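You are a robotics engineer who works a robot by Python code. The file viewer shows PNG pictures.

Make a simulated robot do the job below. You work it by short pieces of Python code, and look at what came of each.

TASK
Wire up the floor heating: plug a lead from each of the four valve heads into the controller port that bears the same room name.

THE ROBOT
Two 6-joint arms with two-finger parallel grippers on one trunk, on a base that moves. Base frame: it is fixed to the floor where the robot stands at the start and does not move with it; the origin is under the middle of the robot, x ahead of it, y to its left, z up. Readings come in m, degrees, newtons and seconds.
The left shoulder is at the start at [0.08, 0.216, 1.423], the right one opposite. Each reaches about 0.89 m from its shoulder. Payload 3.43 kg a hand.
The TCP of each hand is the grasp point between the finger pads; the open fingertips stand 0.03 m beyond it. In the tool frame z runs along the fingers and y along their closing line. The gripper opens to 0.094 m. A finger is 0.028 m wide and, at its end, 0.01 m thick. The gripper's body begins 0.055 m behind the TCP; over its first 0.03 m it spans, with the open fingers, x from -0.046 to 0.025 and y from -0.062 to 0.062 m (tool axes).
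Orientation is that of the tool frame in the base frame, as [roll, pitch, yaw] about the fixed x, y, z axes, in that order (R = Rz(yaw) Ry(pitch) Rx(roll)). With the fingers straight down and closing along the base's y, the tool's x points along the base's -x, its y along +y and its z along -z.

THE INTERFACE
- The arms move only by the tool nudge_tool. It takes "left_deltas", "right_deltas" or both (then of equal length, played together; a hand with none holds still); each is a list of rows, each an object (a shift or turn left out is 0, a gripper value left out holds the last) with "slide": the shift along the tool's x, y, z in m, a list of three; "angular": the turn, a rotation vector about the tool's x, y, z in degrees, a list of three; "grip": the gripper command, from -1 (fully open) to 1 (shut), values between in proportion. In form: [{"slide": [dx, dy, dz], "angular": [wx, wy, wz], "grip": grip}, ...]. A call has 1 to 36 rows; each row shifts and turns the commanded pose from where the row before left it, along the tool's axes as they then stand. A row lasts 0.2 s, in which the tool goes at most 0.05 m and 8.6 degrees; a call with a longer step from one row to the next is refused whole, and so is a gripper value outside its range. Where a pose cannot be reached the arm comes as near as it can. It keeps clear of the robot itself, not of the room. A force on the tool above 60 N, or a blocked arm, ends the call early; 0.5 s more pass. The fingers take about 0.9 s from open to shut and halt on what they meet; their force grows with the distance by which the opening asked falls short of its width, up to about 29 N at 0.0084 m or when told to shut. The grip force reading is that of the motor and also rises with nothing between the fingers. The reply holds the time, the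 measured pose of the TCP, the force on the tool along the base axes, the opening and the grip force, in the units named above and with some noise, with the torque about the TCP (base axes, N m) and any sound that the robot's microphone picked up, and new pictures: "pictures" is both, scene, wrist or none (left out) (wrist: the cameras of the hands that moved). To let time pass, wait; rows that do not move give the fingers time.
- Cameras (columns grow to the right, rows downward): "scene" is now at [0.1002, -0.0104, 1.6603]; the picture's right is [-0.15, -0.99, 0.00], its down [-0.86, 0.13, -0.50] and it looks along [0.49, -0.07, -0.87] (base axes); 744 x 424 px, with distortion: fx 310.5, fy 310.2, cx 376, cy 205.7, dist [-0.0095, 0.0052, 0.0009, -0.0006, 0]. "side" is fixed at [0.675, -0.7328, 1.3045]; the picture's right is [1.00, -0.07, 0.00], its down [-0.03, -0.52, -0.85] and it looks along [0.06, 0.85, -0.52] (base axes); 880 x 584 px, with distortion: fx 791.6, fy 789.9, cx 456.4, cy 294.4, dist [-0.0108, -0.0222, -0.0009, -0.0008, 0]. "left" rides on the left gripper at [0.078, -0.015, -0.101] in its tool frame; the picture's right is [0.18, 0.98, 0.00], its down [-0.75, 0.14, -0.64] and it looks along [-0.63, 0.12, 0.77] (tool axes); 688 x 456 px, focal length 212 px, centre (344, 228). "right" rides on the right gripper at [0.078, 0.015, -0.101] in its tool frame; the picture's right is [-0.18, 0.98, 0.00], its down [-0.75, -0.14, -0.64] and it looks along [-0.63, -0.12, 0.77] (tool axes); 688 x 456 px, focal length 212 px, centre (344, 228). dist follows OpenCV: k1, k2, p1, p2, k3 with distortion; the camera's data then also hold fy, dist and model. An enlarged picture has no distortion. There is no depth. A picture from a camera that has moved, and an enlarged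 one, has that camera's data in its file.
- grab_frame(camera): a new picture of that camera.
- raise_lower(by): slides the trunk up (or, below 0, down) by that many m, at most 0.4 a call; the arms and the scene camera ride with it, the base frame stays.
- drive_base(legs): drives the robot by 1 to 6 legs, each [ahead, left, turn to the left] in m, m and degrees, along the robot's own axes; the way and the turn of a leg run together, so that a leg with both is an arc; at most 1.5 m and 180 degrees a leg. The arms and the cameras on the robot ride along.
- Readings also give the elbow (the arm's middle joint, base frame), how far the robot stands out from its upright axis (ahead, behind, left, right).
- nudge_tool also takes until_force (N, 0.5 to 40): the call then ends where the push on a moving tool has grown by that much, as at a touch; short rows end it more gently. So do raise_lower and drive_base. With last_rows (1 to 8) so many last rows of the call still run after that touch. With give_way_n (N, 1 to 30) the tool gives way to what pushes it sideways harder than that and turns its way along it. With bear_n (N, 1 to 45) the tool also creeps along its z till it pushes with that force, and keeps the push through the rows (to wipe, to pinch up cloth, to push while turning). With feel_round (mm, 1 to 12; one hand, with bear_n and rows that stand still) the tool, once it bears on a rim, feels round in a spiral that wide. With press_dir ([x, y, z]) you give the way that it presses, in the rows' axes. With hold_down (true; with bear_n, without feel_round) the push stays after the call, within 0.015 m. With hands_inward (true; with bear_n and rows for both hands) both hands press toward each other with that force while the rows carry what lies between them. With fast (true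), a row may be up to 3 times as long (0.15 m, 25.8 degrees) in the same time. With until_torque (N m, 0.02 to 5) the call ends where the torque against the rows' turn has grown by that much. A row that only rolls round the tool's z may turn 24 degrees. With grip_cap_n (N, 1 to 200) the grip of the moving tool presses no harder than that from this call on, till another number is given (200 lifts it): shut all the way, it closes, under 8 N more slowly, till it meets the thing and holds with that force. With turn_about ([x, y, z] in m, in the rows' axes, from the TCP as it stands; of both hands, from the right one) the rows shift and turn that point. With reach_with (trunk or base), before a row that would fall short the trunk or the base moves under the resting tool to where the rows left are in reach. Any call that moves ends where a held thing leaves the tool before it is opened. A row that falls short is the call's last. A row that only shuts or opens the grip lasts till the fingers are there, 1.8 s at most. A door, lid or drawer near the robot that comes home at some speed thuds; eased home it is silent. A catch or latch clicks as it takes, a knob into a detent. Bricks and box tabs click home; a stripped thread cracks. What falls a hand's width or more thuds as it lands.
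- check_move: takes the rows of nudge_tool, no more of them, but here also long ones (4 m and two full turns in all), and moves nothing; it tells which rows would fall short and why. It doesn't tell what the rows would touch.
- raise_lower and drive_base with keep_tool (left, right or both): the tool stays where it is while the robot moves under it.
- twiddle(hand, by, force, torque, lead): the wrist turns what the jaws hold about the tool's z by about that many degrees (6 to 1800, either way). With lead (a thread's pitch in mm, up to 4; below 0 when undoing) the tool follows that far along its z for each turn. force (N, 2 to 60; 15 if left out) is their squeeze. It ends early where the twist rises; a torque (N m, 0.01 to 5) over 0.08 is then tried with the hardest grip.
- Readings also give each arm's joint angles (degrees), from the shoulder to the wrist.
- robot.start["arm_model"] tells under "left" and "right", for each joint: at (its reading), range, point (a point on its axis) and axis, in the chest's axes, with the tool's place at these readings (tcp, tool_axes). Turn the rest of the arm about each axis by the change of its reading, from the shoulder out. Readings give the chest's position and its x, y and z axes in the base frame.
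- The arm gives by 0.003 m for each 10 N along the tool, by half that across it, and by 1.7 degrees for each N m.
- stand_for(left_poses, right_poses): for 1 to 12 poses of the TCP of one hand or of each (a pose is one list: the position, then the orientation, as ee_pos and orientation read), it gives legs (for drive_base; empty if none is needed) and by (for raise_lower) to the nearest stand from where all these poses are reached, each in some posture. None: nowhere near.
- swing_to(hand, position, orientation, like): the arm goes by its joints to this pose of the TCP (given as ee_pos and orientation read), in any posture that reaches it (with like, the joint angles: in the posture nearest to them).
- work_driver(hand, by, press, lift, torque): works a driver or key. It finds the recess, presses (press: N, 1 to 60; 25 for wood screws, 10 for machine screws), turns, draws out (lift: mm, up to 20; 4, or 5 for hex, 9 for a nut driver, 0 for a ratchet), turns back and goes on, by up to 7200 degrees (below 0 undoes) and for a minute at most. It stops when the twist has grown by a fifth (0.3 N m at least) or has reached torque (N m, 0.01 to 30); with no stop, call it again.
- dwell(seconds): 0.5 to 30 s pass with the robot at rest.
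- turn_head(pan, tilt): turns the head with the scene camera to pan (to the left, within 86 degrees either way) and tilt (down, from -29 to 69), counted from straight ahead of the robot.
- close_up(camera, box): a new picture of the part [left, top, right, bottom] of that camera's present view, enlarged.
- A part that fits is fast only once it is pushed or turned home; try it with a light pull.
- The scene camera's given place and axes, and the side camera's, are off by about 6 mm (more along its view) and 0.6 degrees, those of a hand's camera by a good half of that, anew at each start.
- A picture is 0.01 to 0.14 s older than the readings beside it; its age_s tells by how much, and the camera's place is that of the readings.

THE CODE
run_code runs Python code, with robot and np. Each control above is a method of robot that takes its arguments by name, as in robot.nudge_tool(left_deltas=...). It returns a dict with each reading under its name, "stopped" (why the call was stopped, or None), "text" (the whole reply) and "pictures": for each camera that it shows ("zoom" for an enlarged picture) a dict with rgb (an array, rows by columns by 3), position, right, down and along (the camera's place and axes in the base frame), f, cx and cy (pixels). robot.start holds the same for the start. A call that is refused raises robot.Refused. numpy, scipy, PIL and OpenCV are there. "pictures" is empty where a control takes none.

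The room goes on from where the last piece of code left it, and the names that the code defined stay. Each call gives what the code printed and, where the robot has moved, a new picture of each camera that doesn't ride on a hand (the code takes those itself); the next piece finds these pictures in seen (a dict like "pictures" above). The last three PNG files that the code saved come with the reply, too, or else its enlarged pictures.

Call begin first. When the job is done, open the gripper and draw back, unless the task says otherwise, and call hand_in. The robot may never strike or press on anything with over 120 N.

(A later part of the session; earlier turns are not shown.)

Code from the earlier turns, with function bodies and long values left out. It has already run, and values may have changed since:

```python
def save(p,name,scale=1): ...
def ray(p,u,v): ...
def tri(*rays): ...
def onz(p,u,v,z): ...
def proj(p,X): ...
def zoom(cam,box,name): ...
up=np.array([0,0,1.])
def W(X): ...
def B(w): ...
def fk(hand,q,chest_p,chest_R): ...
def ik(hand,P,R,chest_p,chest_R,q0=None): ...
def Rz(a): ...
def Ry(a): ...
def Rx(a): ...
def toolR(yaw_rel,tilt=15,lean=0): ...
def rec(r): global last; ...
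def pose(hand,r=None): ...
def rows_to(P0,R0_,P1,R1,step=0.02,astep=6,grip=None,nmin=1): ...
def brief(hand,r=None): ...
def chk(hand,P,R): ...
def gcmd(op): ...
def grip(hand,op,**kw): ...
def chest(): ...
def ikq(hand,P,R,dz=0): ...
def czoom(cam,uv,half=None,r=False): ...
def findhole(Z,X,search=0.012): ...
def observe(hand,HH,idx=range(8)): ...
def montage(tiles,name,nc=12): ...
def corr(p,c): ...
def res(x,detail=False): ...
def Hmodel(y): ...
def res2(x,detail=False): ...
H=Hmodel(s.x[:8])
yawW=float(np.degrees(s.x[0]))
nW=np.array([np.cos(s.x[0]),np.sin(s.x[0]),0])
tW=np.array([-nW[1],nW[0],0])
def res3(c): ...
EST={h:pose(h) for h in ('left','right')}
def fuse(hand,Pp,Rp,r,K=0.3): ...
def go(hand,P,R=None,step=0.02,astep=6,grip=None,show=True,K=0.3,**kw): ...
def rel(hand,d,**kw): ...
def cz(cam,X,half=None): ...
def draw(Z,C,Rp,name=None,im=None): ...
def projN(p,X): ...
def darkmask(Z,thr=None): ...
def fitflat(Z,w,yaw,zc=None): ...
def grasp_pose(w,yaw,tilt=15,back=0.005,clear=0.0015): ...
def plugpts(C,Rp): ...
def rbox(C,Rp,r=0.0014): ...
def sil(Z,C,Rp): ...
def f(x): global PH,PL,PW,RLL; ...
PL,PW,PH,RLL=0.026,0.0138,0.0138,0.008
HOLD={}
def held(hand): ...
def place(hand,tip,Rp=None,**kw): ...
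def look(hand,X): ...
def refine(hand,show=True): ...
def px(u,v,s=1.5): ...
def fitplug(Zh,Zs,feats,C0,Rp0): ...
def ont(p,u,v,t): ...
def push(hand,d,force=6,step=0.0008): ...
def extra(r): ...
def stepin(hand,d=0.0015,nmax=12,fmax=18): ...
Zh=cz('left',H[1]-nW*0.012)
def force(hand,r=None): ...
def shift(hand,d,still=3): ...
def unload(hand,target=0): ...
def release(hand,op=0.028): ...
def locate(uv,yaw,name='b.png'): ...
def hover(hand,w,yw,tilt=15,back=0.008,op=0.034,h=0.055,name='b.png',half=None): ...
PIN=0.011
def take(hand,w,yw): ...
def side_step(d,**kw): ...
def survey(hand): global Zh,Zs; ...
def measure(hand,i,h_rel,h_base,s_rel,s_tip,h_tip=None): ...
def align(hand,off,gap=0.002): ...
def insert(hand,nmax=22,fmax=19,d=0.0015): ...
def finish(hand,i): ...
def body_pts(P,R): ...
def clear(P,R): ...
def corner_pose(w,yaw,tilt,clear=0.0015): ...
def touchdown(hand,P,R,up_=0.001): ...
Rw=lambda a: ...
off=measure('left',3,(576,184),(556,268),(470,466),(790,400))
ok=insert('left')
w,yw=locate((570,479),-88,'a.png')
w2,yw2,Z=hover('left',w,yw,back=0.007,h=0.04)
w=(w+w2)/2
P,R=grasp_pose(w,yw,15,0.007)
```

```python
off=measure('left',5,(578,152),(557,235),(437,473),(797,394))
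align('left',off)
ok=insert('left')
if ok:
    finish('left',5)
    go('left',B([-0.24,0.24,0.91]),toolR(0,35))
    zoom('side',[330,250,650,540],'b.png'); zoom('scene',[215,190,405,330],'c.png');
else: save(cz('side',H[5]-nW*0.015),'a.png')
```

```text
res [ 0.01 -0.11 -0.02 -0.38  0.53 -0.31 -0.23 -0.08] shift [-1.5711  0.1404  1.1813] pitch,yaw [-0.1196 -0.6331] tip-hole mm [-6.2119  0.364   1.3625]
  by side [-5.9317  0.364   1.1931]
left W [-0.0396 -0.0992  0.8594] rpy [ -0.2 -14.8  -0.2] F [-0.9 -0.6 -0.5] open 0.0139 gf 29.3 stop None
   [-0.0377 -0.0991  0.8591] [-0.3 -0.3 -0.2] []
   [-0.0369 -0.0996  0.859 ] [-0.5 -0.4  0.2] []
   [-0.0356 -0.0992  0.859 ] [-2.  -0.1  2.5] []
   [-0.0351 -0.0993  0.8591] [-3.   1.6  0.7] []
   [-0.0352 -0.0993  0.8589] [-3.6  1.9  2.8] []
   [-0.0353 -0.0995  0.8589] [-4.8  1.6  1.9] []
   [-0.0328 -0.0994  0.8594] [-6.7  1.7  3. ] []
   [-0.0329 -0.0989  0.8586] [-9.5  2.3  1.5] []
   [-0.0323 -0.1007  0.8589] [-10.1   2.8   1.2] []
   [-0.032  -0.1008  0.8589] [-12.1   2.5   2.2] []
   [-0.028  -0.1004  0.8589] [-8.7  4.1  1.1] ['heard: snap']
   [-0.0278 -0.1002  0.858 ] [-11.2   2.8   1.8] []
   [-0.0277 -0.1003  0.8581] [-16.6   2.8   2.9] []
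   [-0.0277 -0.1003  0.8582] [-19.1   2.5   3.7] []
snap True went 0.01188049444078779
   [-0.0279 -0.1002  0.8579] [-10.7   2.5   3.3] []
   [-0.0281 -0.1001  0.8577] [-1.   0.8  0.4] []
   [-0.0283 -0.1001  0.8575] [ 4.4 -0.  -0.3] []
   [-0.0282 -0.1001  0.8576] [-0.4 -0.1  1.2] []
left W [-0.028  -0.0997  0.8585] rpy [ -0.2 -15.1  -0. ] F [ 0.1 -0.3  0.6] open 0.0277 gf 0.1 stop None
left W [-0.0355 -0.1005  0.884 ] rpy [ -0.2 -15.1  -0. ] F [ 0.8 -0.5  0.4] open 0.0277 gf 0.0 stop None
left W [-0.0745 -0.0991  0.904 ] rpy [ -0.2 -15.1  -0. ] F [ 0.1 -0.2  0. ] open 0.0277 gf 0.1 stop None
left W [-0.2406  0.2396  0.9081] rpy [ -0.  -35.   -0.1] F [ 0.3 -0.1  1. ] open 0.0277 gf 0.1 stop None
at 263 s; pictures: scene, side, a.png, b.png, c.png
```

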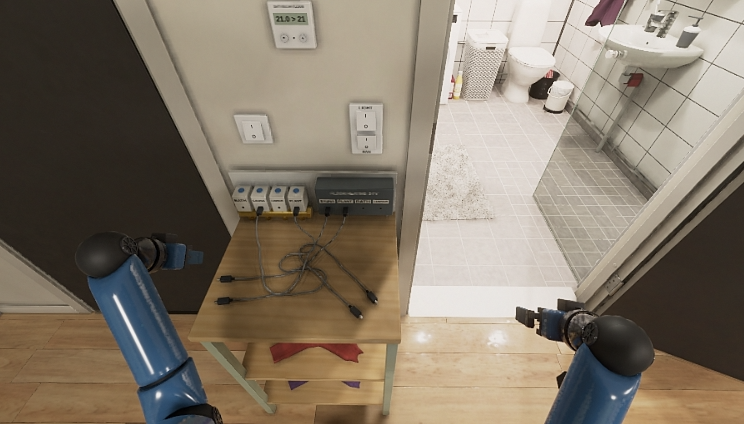

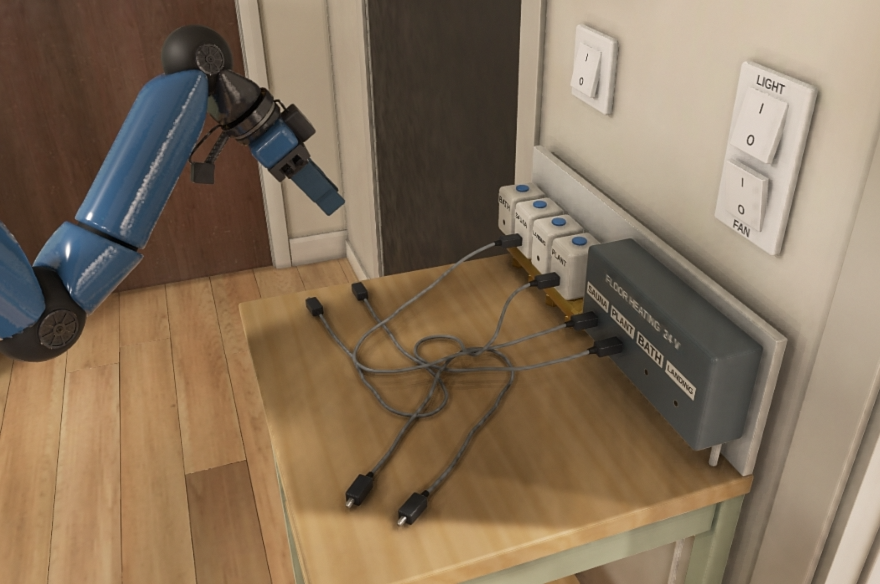

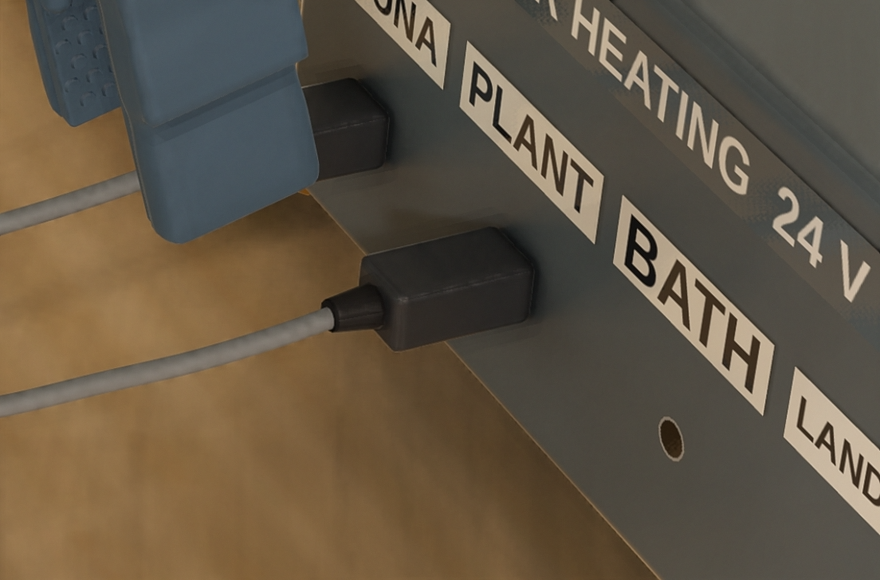

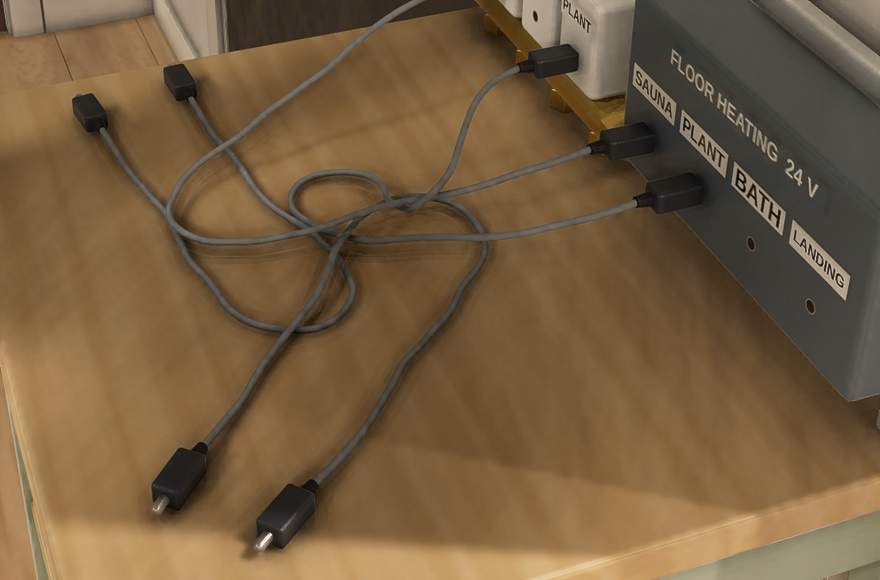

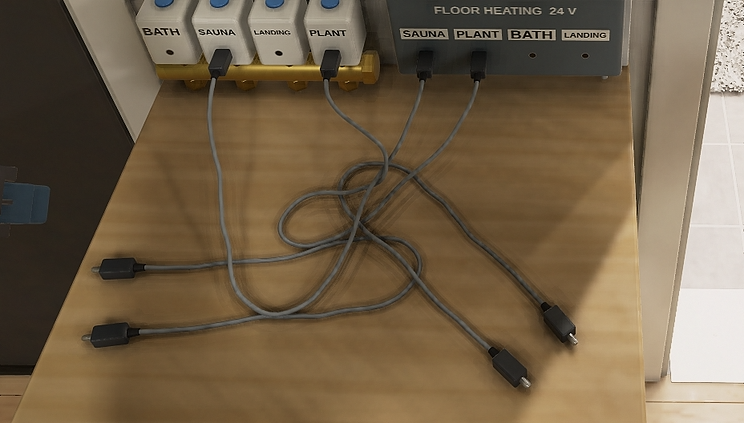

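```python
wB2,yB2=locate((412,508),-139,'a.png'); wB1,yB1=locate((360,489),-132,'a.png')
for dz in (0,0.06,0.12):
    for tl in (15,10):
        for nm,(w_,y_) in (('B2',(wB2,yB2)),('B1',(wB1,yB1))):
            P,R=grasp_pose(w_,y_,tl,0.007); print(dz,tl,nm,ikq('left',P,R,dz),ikq('left',P+up*0.06,R,dz))
    print(dz,'h7',ikq('left',H[7]-nW*0.015+up*0.026,toolR(0),dz))
zoom('side',[400,315,540,425],'b.png'); zoom('scene',[255,225,345,295],'c.png');
```

```text
[-0.2545 -0.1827  0.7665] -142.78944819341268
[-0.2946 -0.1439  0.7665] -133.90293636502085
0 15 B2 (array([ -19,   26,    0,   88,   15, -115, -118]), np.float64(0.12)) (array([ -17,   23,    0,  101,   19, -115, -115]), np.float64(0.32))
0 15 B1 (array([ -15,   15,    0,  104,   17, -115, -111]), np.float64(0.188)) (array([ -13,   13,    0,  115,   20, -115, -108]), np.float64(0.37))
0 10 B2 (array([ -21,   25,    0,   90,   10, -115, -118]), np.float64(0.089)) (array([ -20,   23,    0,  103,   12, -115, -116]), np.float64(0.291))
0 10 B1 (array([ -17,   14,    0,  105,   11, -115, -112]), np.float64(0.161)) (array([ -16,   13,    0,  117,   13, -115, -110]), np.float64(0.347))
0 h7 (array([-21,  64,   0,  28,  -5, -78,  20]), np.float64(0.0))
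0.06 15 B2 (array([ -19,   27,    0,   75,   13, -110, -121]), np.float64(0.0)) (array([ -19,   26,    0,   88,   15, -115, -118]), np.float64(0.12))
0.06 15 B1 (array([ -15,   17,    0,   90,   14, -114, -114]), np.float64(0.0)) (array([ -15,   15,    0,  104,   17, -115, -111]), np.float64(0.188))
0.06 10 B2 (array([ -21,   25,    0,   79,    9, -109, -120]), np.float64(0.0)) (array([ -21,   25,    0,   90,   10, -115, -118]), np.float64(0.089))
0.06 10 B1 (array([ -18,   16,    0,   93,   10, -113, -114]), np.float64(0.0)) (array([ -17,   14,    0,  105,   11, -115, -112]), np.float64(0.161))
0.06 h7 (array([-21,  66,   0,  12,  -6, -62,  21]), np.float64(0.049))
0.12 15 B2 (array([ -19,   27,    0,   64,   12, -100, -123]), np.float64(0.0)) (array([ -19,   27,    0,   75,   13, -110, -121]), np.float64(0.0))
0.12 15 B1 (array([ -15,   16,    0,   81,   13, -104, -117]), np.float64(0.0)) (array([ -15,   17,    0,   90,   14, -114, -114]), np.float64(0.0))
0.12 10 B2 (array([ -21,   25,    0,   69,    8,  -99, -122]), np.float64(0.0)) (array([ -21,   25,    0,   79,    9, -109, -120]), np.float64(0.0))
0.12 10 B1 (array([ -18,   15,    0,   83,    9, -103, -115]), np.float64(0.0)) (array([ -18,   16,    0,   93,   10, -113, -114]), np.float64(0.0))
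0.12 h7 (array([-20,  60,   0,  12,  -6, -51,  22]), np.float64(0.164))
at 263 s; pictures: a.png, b.png, c.png
```

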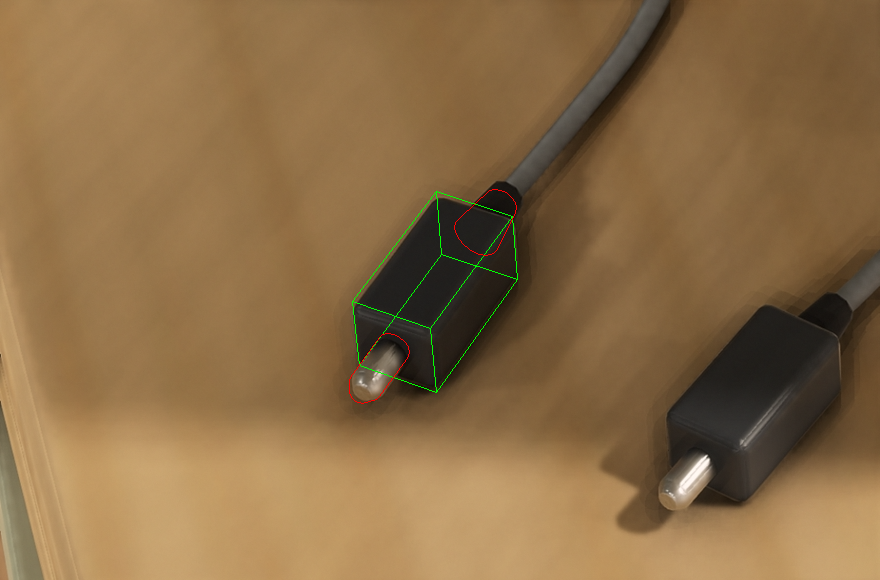

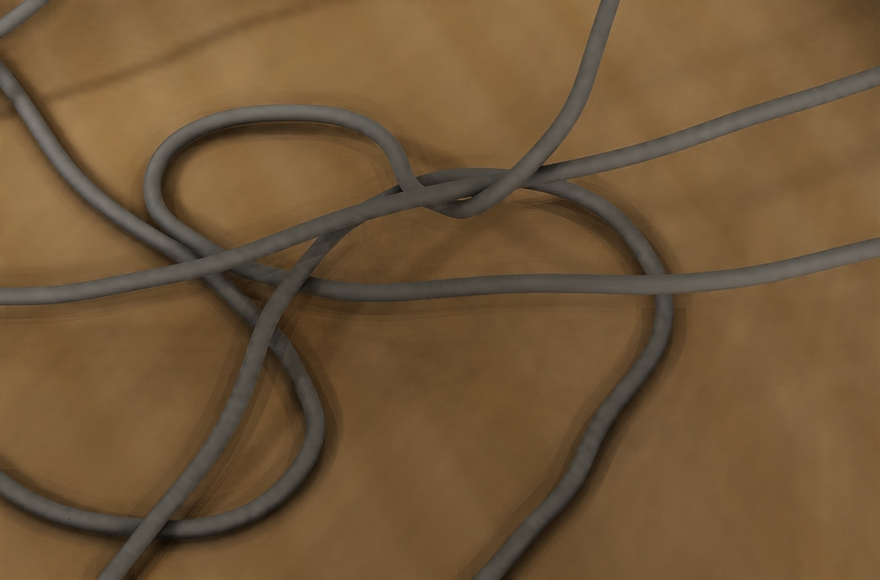

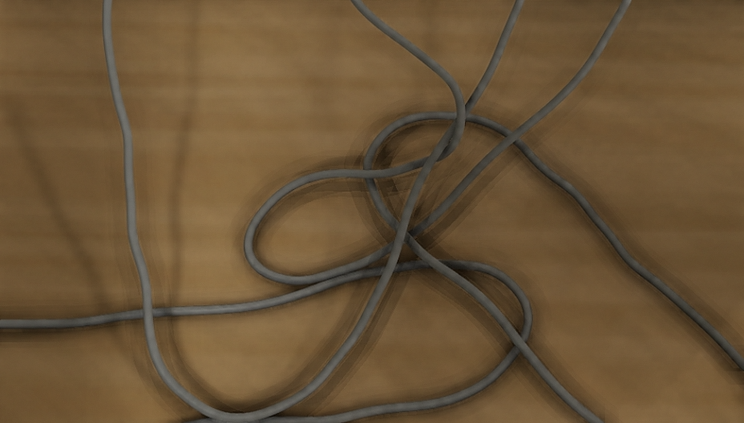

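```python
def trunk(by,keep=None):
    r=rec(robot.raise_lower(by=by,**({'keep_tool':keep} if keep else {}))); print(r['chest position'],r['stopped'],extra(r))
    for h in EST: EST[h]=pose(h); brief(h)
trunk(0.12,'both')
go('left',B([-0.22,0.0,0.90]),toolR(-60,15))
go('left',B([-0.23,-0.15,0.87]),toolR(-120,15))
w2,yw2,Z=hover('left',wB2,yB2,back=0.007,h=0.04)
```

```text
[0.1841, -0.3804, 1.3247] None []
left W [-0.24    0.2387  0.9085] rpy [  0.1 -35.   -0.1] F [0.1 0.3 0.3] open 0.0277 gf 0.1 stop None
right W [-0.3653 -0.5448  0.883 ] rpy [ -0.1 -34.9  -9.8] F [ 0.  -0.3  0.1] open 0.094 gf 0.1 stop None
left W [-0.2204 -0.001   0.9003] rpy [ -0.2 -14.9 -59.8] F [0.1 0.6 0.1] open 0.0277 gf 0.1 stop None
left W [-0.231  -0.148   0.8697] rpy [   0.   -15.  -120.1] F [ 0.7 -0.3 -0.4] open 0.0277 gf 0.0 stop None
(array([ -19,   27,    0,   65,   12, -100, -123]), np.float64(0.0)) (array([ -19,   27,    0,   73,   13, -108, -122]), np.float64(0.0))
left W [-0.2438 -0.1737  0.8343] rpy [  -0.3  -15.  -142.8] F [0.3 0.1 0.3] open 0.0341 gf 0.1 stop None
[-0.2555 -0.1826  0.7665] -141.44023568464291
at 272 s; pictures: scene, side, b.png
```

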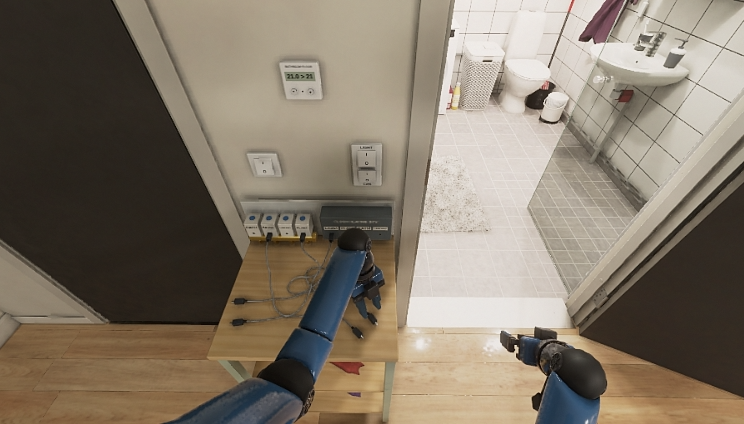

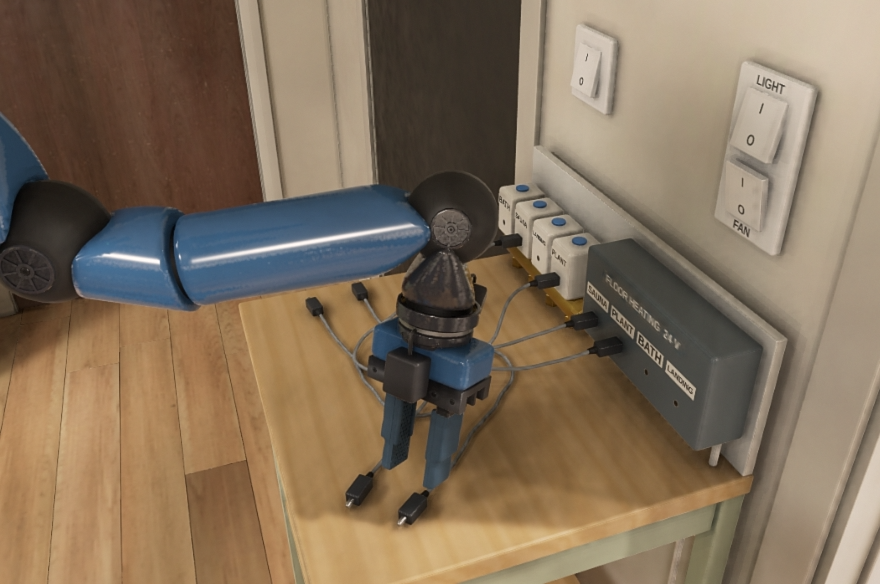

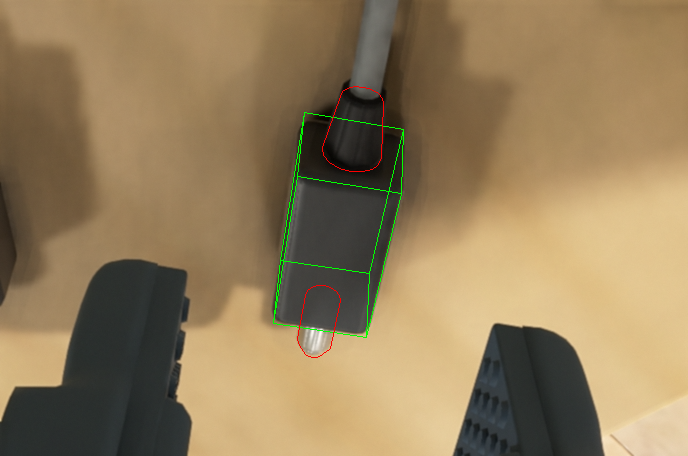

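```python
w=(wB2+w2)/2; yw=(yB2+yw2)/2
P,R=grasp_pose(w,yw,15,0.007)
go('left',P+up*0.02,R,step=0.008)
if touchdown('left',P,R):
    take('left',w,yw)
    place('left',B([-0.18,-0.285,0.835]),Rw(-95),step=0.01,astep=4)
    place('left',B([-0.10,-0.27,0.84]),Rw(-50),step=0.01,astep=4)
    trunk(-0.12,'both')
    side_step(-0.04,keep_tool='left')
    place('left',H[7]-nW*0.025+up*0.004,step=0.01,astep=4)
    place('left',H[7]-nW*0.005,step=0.006)
    survey('left')
```

```text
left W [-0.244  -0.1733  0.8133] rpy [  -0.3  -15.2 -142.2] F [-0.6 -1.2  0.2] open 0.0341 gf 0.1 stop None
left W [-0.2447 -0.1731  0.7976] rpy [   0.1  -15.  -142.2] F [ 0.3 -0.2  0.4] open 0.0341 gf 0.0 stop None
touch [-0.2429 -0.1751  0.7931] True
left W [-0.2429 -0.1728  0.7935] rpy [   0.2  -15.  -142.1] F [-0.2 -0.4  0.2] open 0.0341 gf 0.1 stop None
left W [-0.2431 -0.1729  0.7945] rpy [   0.1  -15.  -142.1] F [-0.2  0.2  0.1] open 0.0139 gf 29.2 stop None
[-0.0067  0.      0.0304]
left W [-0.2435 -0.1728  0.8482] rpy [   0.1  -15.  -142.1] F [ 0.3 -0.7  0.4] open 0.0139 gf 28.9 stop None
left W [-0.1765 -0.2465  0.8639] rpy [  0.2 -15.1 -94.8] F [-0.4  0.2  0.4] open 0.0139 gf 29.2 stop None
left W [-0.1232 -0.2412  0.8684] rpy [  0.  -15.5 -49.8] F [-0.3  0.3  0.1] open 0.0139 gf 28.8 stop None
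[0.1832, -0.3802, 1.2069] None []
left W [-0.1244 -0.24    0.8683] rpy [  0.  -15.5 -49.8] F [ 0.2 -0.5  0.5] open 0.0139 gf 28.8 stop None
right W [-0.3651 -0.5455  0.8846] rpy [ -0.1 -34.9  -9.8] F [-0.2  0.4  0.7] open 0.094 gf 0.0 stop None
None [-0.7664 -0.2372  0.    ] 16.9 []
left W [-0.123  -0.24    0.8692] rpy [  0.  -15.4 -49.8] F [-0.5  0.5 -0.8] open 0.0139 gf 29.0 stop None
right W [-0.3645 -0.5852  0.8839] rpy [  0.  -34.9  -9.8] F [-0.7 -0.5 -0.1] open 0.094 gf 0.1 stop None
left W [-0.065  -0.2046  0.8645] rpy [  0.1 -15.2  -0.1] F [-0.8  0.5 -0.4] open 0.0139 gf 28.8 stop None
left W [-0.0441 -0.2026  0.8592] rpy [  0.1 -15.2  -0.2] F [ 0.4 -0.5 -0.2] open 0.0139 gf 29.3 stop None
holes [6] corr [ 0.3157 -1.0107 -0.0448] [ 0.075   0.0291 -0.0177] res [ 0.   -0.01]
at 294 s; pictures: scene, side, b.png, a.png
```

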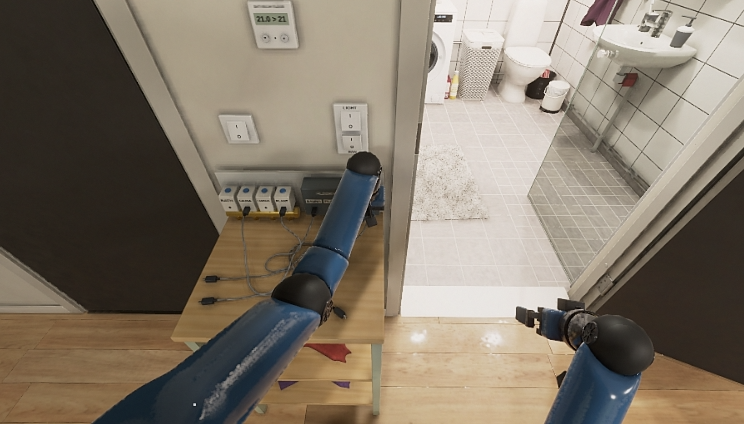

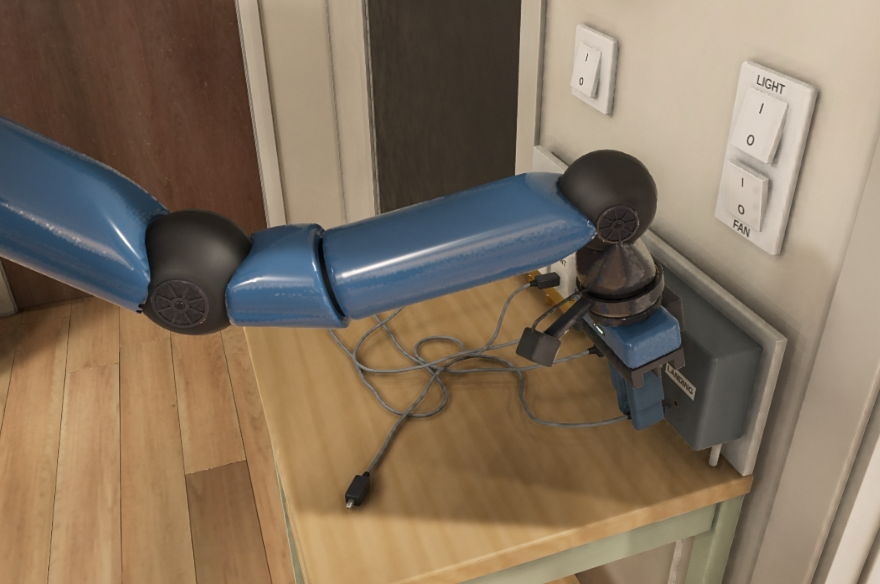

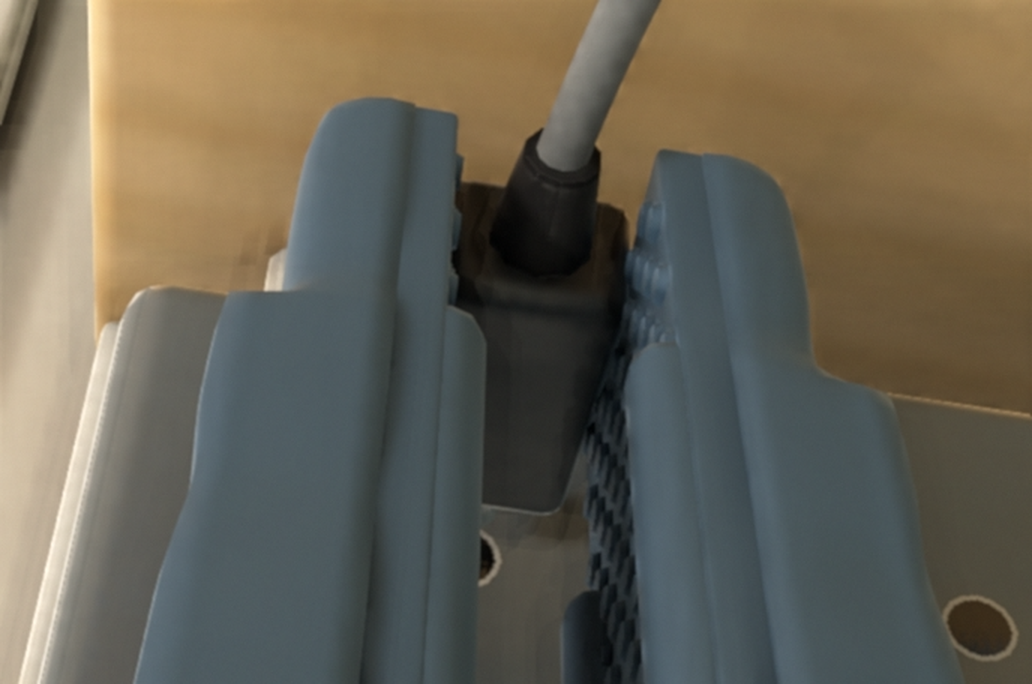

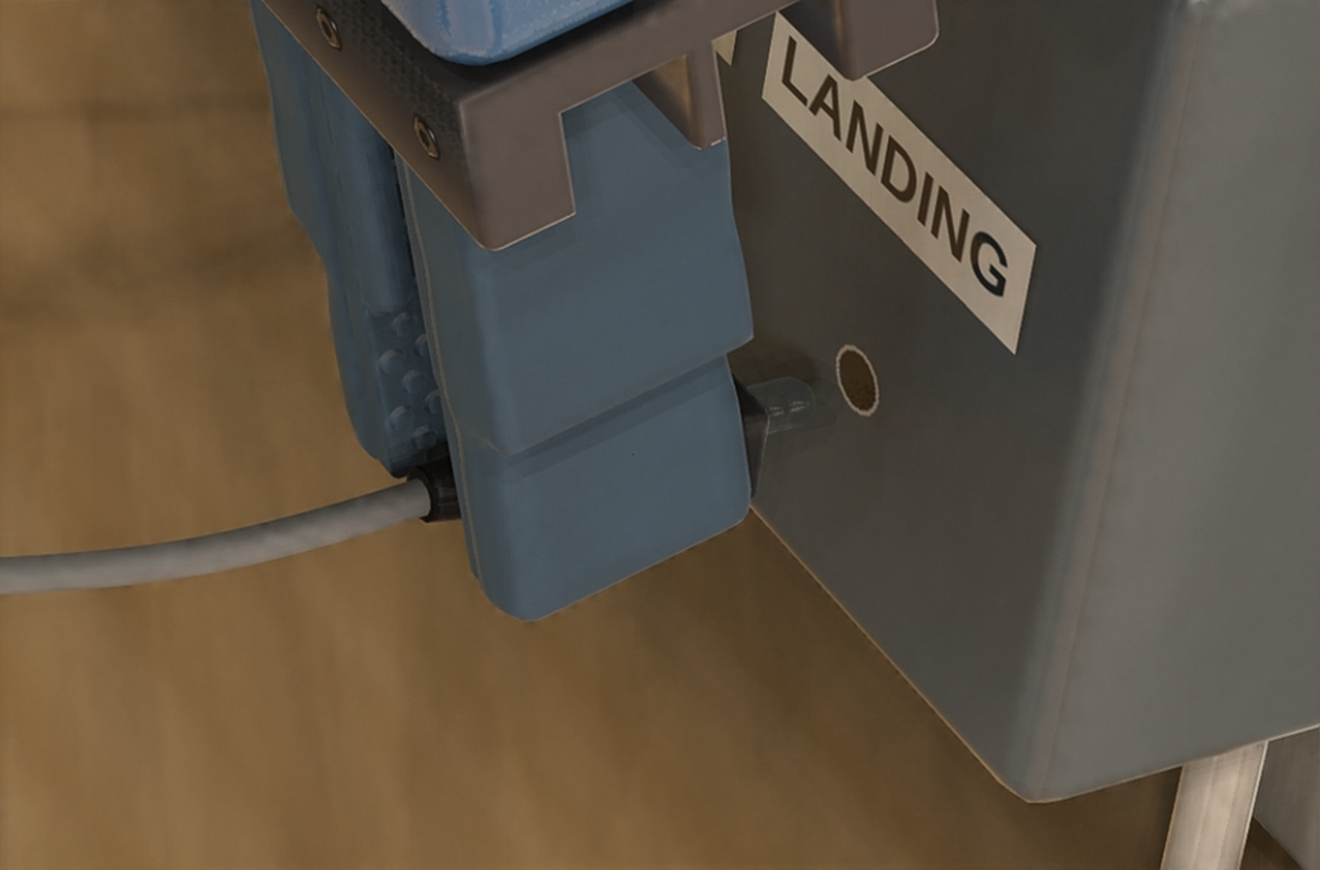

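```python
print('rim predicted',proj(Zh,H[7]+tW*0.0037)*1.5,'seen (500,560); neighbour',proj(Zh,H[6]+tW*0.0037)*1.5,'seen (1017,633)')
off=measure('left',7,(562,156),(541,238),(420,496),(812,399))
align('left',off)
ok=insert('left')
if ok:
    finish('left',7)
    go('left',B([-0.20,-0.05,0.92]),toolR(-30,25))
    zoom('side',[300,250,720,540],'b.png')
else: save(cz('side',H[7]-nW*0.015),'a.png')
```

```text
rim predicted [494.7771 560.6427] seen (500,560); neighbour [1014.5613  632.4346] seen (1017,633)
res [-0.01 -0.13 -0.04 -0.39  0.56 -0.33 -0.27 -0.11] shift [-1.0996 -0.5156 -0.3819] pitch,yaw [-0.0966 -0.8548] tip-hole mm [-5.9033 -0.1665 -0.5797]
  by side [-5.5508 -0.1665 -0.8237]
left W [-0.0402 -0.2029  0.8593] rpy [  0.1 -15.2  -0.2] F [-0.5 -0.3 -0.1] open 0.0139 gf 29.3 stop None
   [-0.04   -0.2029  0.8601] [ 0.5 -0.2  0.7] []
   [-0.0365 -0.2034  0.8601] [-2.3 -0.1 -1.9] []
   [-0.0365 -0.2034  0.8601] [-1.9  0.4 -1.3] []
   [-0.036  -0.2035  0.86  ] [-3.9 -0.1 -1.5] []
   [-0.0344 -0.2035  0.8607] [-4.7  0.7  0. ] []
   [-0.0348 -0.2034  0.8595] [-7.   0.3 -1.6] []
   [-0.0343 -0.2034  0.8595] [-8.1  0.8 -0.6] []
   [-0.0307 -0.2038  0.8603] [-11.6   0.9   0.7] []
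   [-0.0307 -0.2046  0.8602] [-9.3  0.7  1.5] []
   [-0.0292 -0.2048  0.8598] [-9.3  0.3  1.1] ['heard: snap']
   [-0.0282 -0.2027  0.8589] [-11.    0.    0.4] []
   [-0.0281 -0.2027  0.859 ] [-16.   -0.1   1.1] []
   [-0.028  -0.2028  0.8591] [-18.8   0.9  -0.1] []
   [-0.028  -0.2028  0.8592] [-20.8   0.9   1.1] []
snap True went 0.012211524309895243
   [-0.0282 -0.2028  0.8589] [-12.1   0.2   1.2] []
   [-0.0285 -0.2027  0.8586] [-2.1 -0.2 -0.9] []
   [-0.0286 -0.2027  0.8584] [2.1 0.2 0.8] []
   [-0.0286 -0.2026  0.8585] [ 2.8 -1.8 -1.1] []
left W [-0.0288 -0.2013  0.8605] rpy [ -0.  -14.6  -0. ] F [0.1 0.8 0.2] open 0.0279 gf 0.1 stop None
left W [-0.0371 -0.2027  0.8842] rpy [ -0.1 -14.8  -0.1] F [-0.3 -0.1  0.2] open 0.0279 gf 0.1 stop None
left W [-0.077  -0.2019  0.9044] rpy [ -0.2 -14.9  -0. ] F [ 0.5 -0.5 -0.3] open 0.0279 gf 0.1 stop None
left W [-0.1913 -0.0603  0.916 ] rpy [  0.1 -25.1 -28.6] F [-0.1  0.4 -0.6] open 0.0279 gf 0.0 stop None
  ! ['left hand out of reach, approached as far as the arm can: row 10 (row 10: joint 5 at its end (1 is at the shoulder); short by 0.011 m and 2.0 degrees)']
at 320 s; pictures: scene, side, a.png, b.png
```

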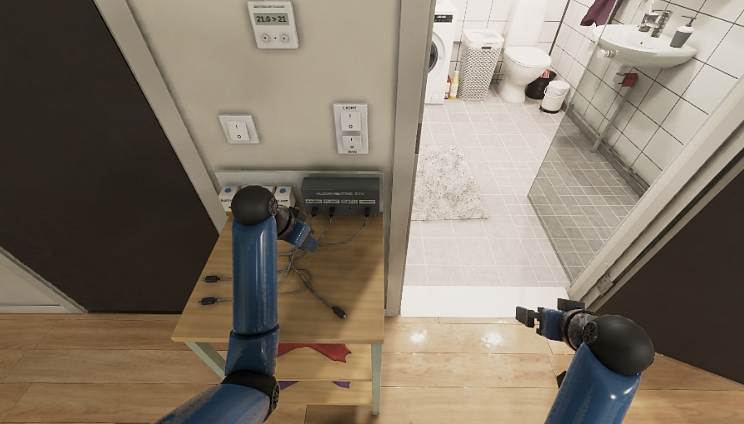

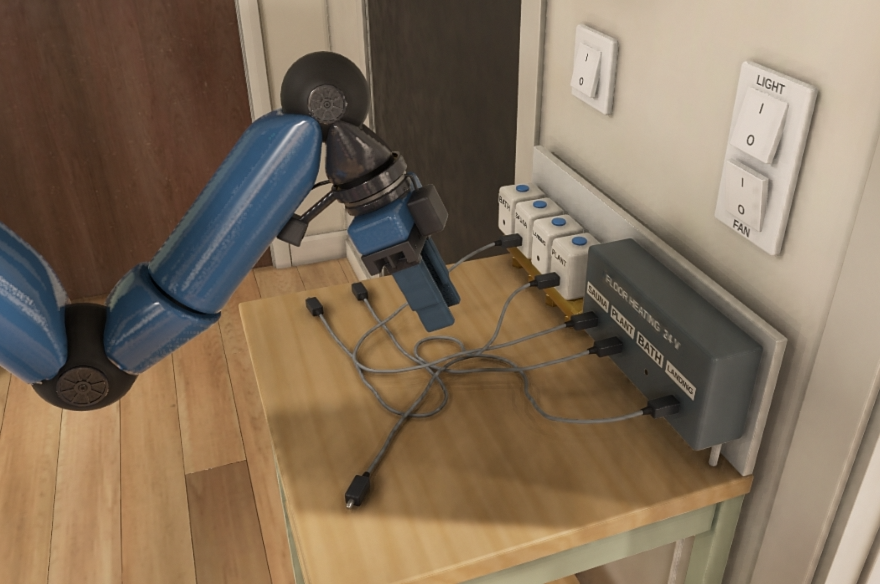

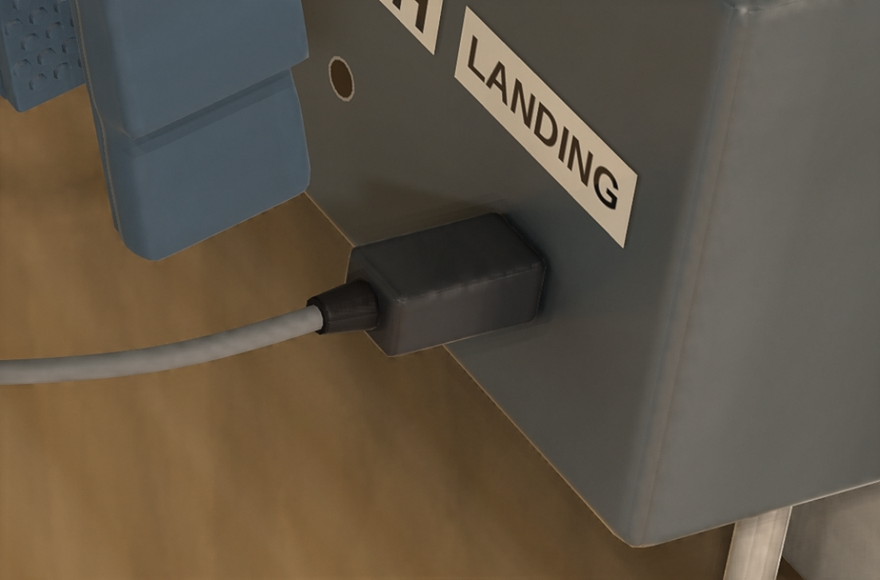

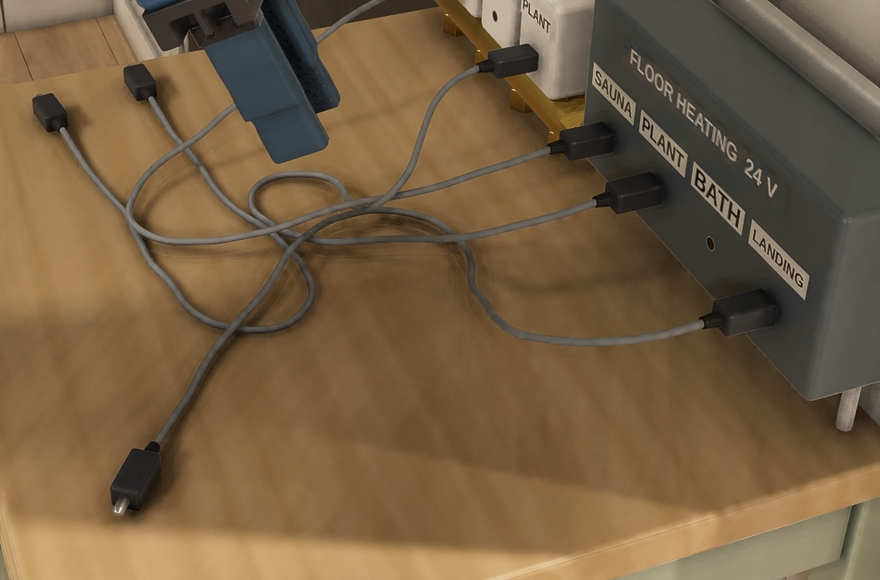

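```python
trunk(0.10,'right')
side_step(0.11)
trunk(0.07,'both')
wB1,yB1=locate((358,490),-130,'a.png')
P,R=grasp_pose(wB1,yB1,15,0.007); print(ikq('left',P,R),ikq('left',P+up*0.06,R))
def Rpl(yaw,pitch=0): return Rz(yawW+yaw)@Ry(-pitch)
HOLD['left']=(np.array([-0.0067,0,0.0304]),toolR(0).T@Rz(yawW))
def tcp_for(hand,tip,Rp):
    R=Rp@HOLD[hand][1].T; C=np.array(tip)-Rp[:,0]*(PL/2+PIN); return C-R@HOLD[hand][0],R
path=[([-0.33,-0.22,0.85],-120,0),([-0.33,-0.25,0.89],-100,0),([-0.27,-0.20,0.96],-70,10),([-0.19,-0.06,1.01],-30,20),([-0.11,0.06,0.97],0,20),([-0.05,0.10,0.88],0,5),([-0.005,0.099,0.8325],0,0)]
for t_,y_,p_ in path: print(t_,ikq('left',*tcp_for('left',B(t_),Rpl(y_,p_))))
```

```text
[0.1945, -0.4168, 1.3036] None []
left W [-0.1921 -0.0601  1.0157] rpy [  0.1 -25.1 -28.6] F [ 0.7 -0.3  0. ] open 0.0279 gf 0.0 stop None
right W [-0.3638 -0.5852  0.8833] rpy [ -0.  -35.   -9.8] F [0.4 0.1 0. ] open 0.094 gf 0.0 stop None
None [-0.767  -0.1255  0.    ] 16.6 []
left W [-0.1918  0.0494  1.0155] rpy [  0.  -25.1 -28.7] F [ 0.3 -0.2  0.5] open 0.0279 gf 0.1 stop None
right W [-0.3672 -0.4738  0.8849] rpy [ -0.1 -34.8 -10. ] F [ 0.2 -0.7 -0.5] open 0.094 gf 0.0 stop None
[0.1629, -0.3114, 1.3237] None ['right hand out of reach, approached as far as the arm can: row 1']
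left W [-0.1924  0.0479  1.0148] rpy [  0.1 -25.1 -28.7] F [0.3 0.3 0.3] open 0.0279 gf 0.1 stop None
right W [-0.3671 -0.475   0.8823] rpy [ -0.  -34.8 -10.1] F [-0.6 -1.  -0.1] open 0.094 gf 0.0 stop None
[-0.2963 -0.1439  0.7665] -127.75779212633756
(array([ -23,   19,    0,   78,   15, -100, -103]), np.float64(0.0)) (array([ -23,   20,    0,   87,   15, -110, -100]), np.float64(0.0))
[-0.33, -0.22, 0.85] (array([ -30,   20,    0,   91,   16, -111,  -85]), np.float64(0.0))
[-0.33, -0.25, 0.89] (array([ -34,   19,    0,   99,   15, -112,  -60]), np.float64(0.0))
[-0.27, -0.2, 0.96] (array([ -25,   18,    0,  112,   19, -111,  -36]), np.float64(0.0))
[-0.19, -0.06, 1.01] (array([ -11,   14,    0,  124,   11, -104,  -13]), np.float64(0.0))
[-0.11, 0.06, 0.97] (array([ -5,  17,   0, 110,  -2, -92,   3]), np.float64(0.0))
[-0.05, 0.1, 0.88] (array([  0,  31,   0,  78,   0, -89,  -1]), np.float64(0.0))
[-0.005, 0.099, 0.8325] (array([  0,  43,   0,  49,   0, -77,  -1]), np.float64(0.0))
at 325 s; pictures: scene, side, a.png
```

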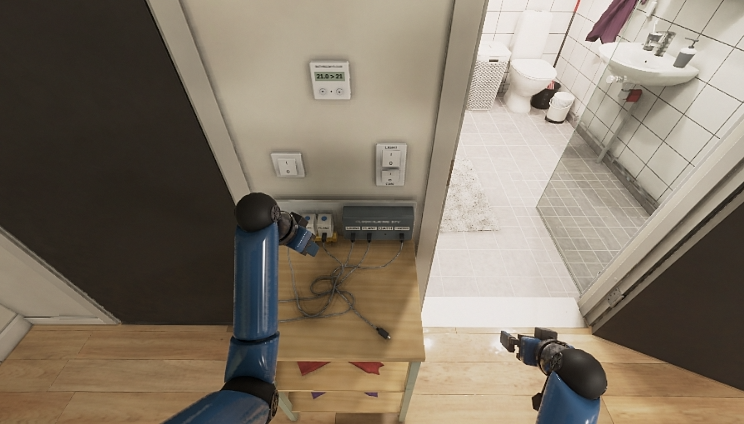

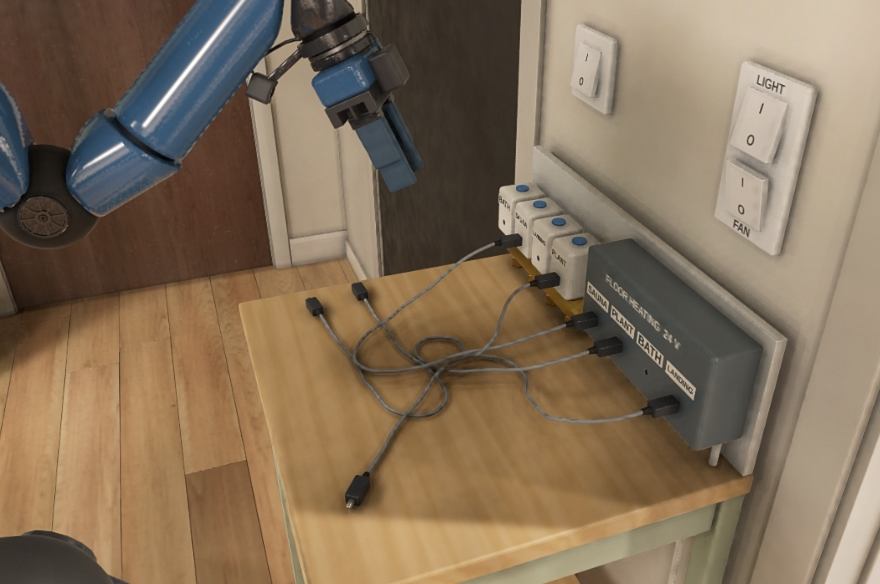

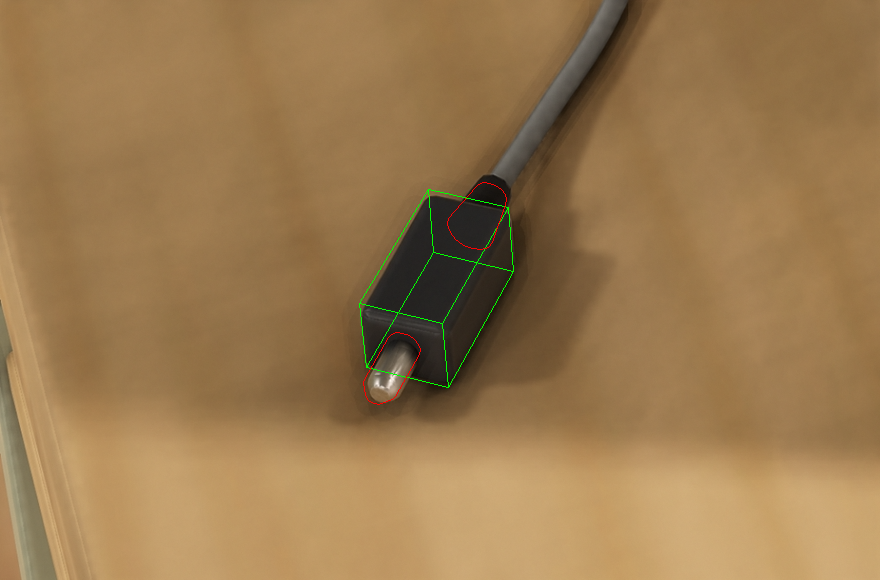

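```python
go('left',B([-0.25,-0.08,0.89]),toolR(-80,15))
w2,yw2,Z=hover('left',wB1,yB1,back=0.007,h=0.04)
w=(wB1+w2)/2; yw=(yB1+yw2)/2
assert np.linalg.norm(wB1-w2)<0.004 and abs(yB1-yw2)<8
P,R=grasp_pose(w,yw,15,0.007)
go('left',P+up*0.02,R,step=0.008)
if touchdown('left',P,R):
    take('left',w,yw)
    for k,(t_,y_,p_) in enumerate(path[:2]):
        r=place('left',B(t_),Rpl(y_,p_),step=0.005,astep=3,until_force=3)
        zoom('side',[300,250,720,540],'ac'[k]+'.png')
        if r['stopped']: break
```

```text
left W [-0.2503 -0.08    0.89  ] rpy [ -0.2 -14.9 -79.9] F [ 0.  -0.6 -0.1] open 0.0279 gf 0.0 stop None
(array([ -23,   19,    0,   78,   15, -100, -103]), np.float64(0.0)) (array([ -23,   19,    0,   84,   15, -107, -101]), np.float64(0.0))
left W [-0.2889 -0.1313  0.8342] rpy [  -0.2  -15.  -127.8] F [ 0.5 -0.2 -0.7] open 0.0339 gf 0.0 stop None
[-0.2966 -0.145   0.7665] -126.39825153973555
left W [-0.2871 -0.1323  0.8146] rpy [  -0.1  -15.1 -127.3] F [0.4 0.3 0.8] open 0.0339 gf 0.1 stop None
left W [-0.287  -0.1325  0.7994] rpy [   0.   -14.8 -127. ] F [-0.3 -0.6  0.3] open 0.0339 gf 0.1 stop None
touch [-0.2877 -0.133   0.7934] True
left W [-0.2871 -0.1338  0.7923] rpy [   0.   -14.8 -127. ] F [ 0.1 -0.1  0. ] open 0.0342 gf 0.0 stop None
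left W [-0.2878 -0.1329  0.7932] rpy [   0.   -14.8 -127. ] F [-1.1  0.6 -0.6] open 0.014 gf 28.9 stop None
[-0.0066  0.      0.0306]
left W [-0.2859 -0.1335  0.8476] rpy [   0.   -14.8 -127. ] F [0.6 0.3 0.3] open 0.014 gf 29.3 stop None
left W [-0.3111 -0.1867  0.8775] rpy [   0.1  -14.9 -120. ] F [-0.3  0.5  0.1] open 0.014 gf 29.0 stop None
left W [-0.3245 -0.2129  0.9152] rpy [   0.2  -15.2 -100.1] F [-0.  -0.5 -0.3] open 0.014 gf 28.9 stop None
at 344 s; pictures: scene, side, b.png, a.png, c.png
```

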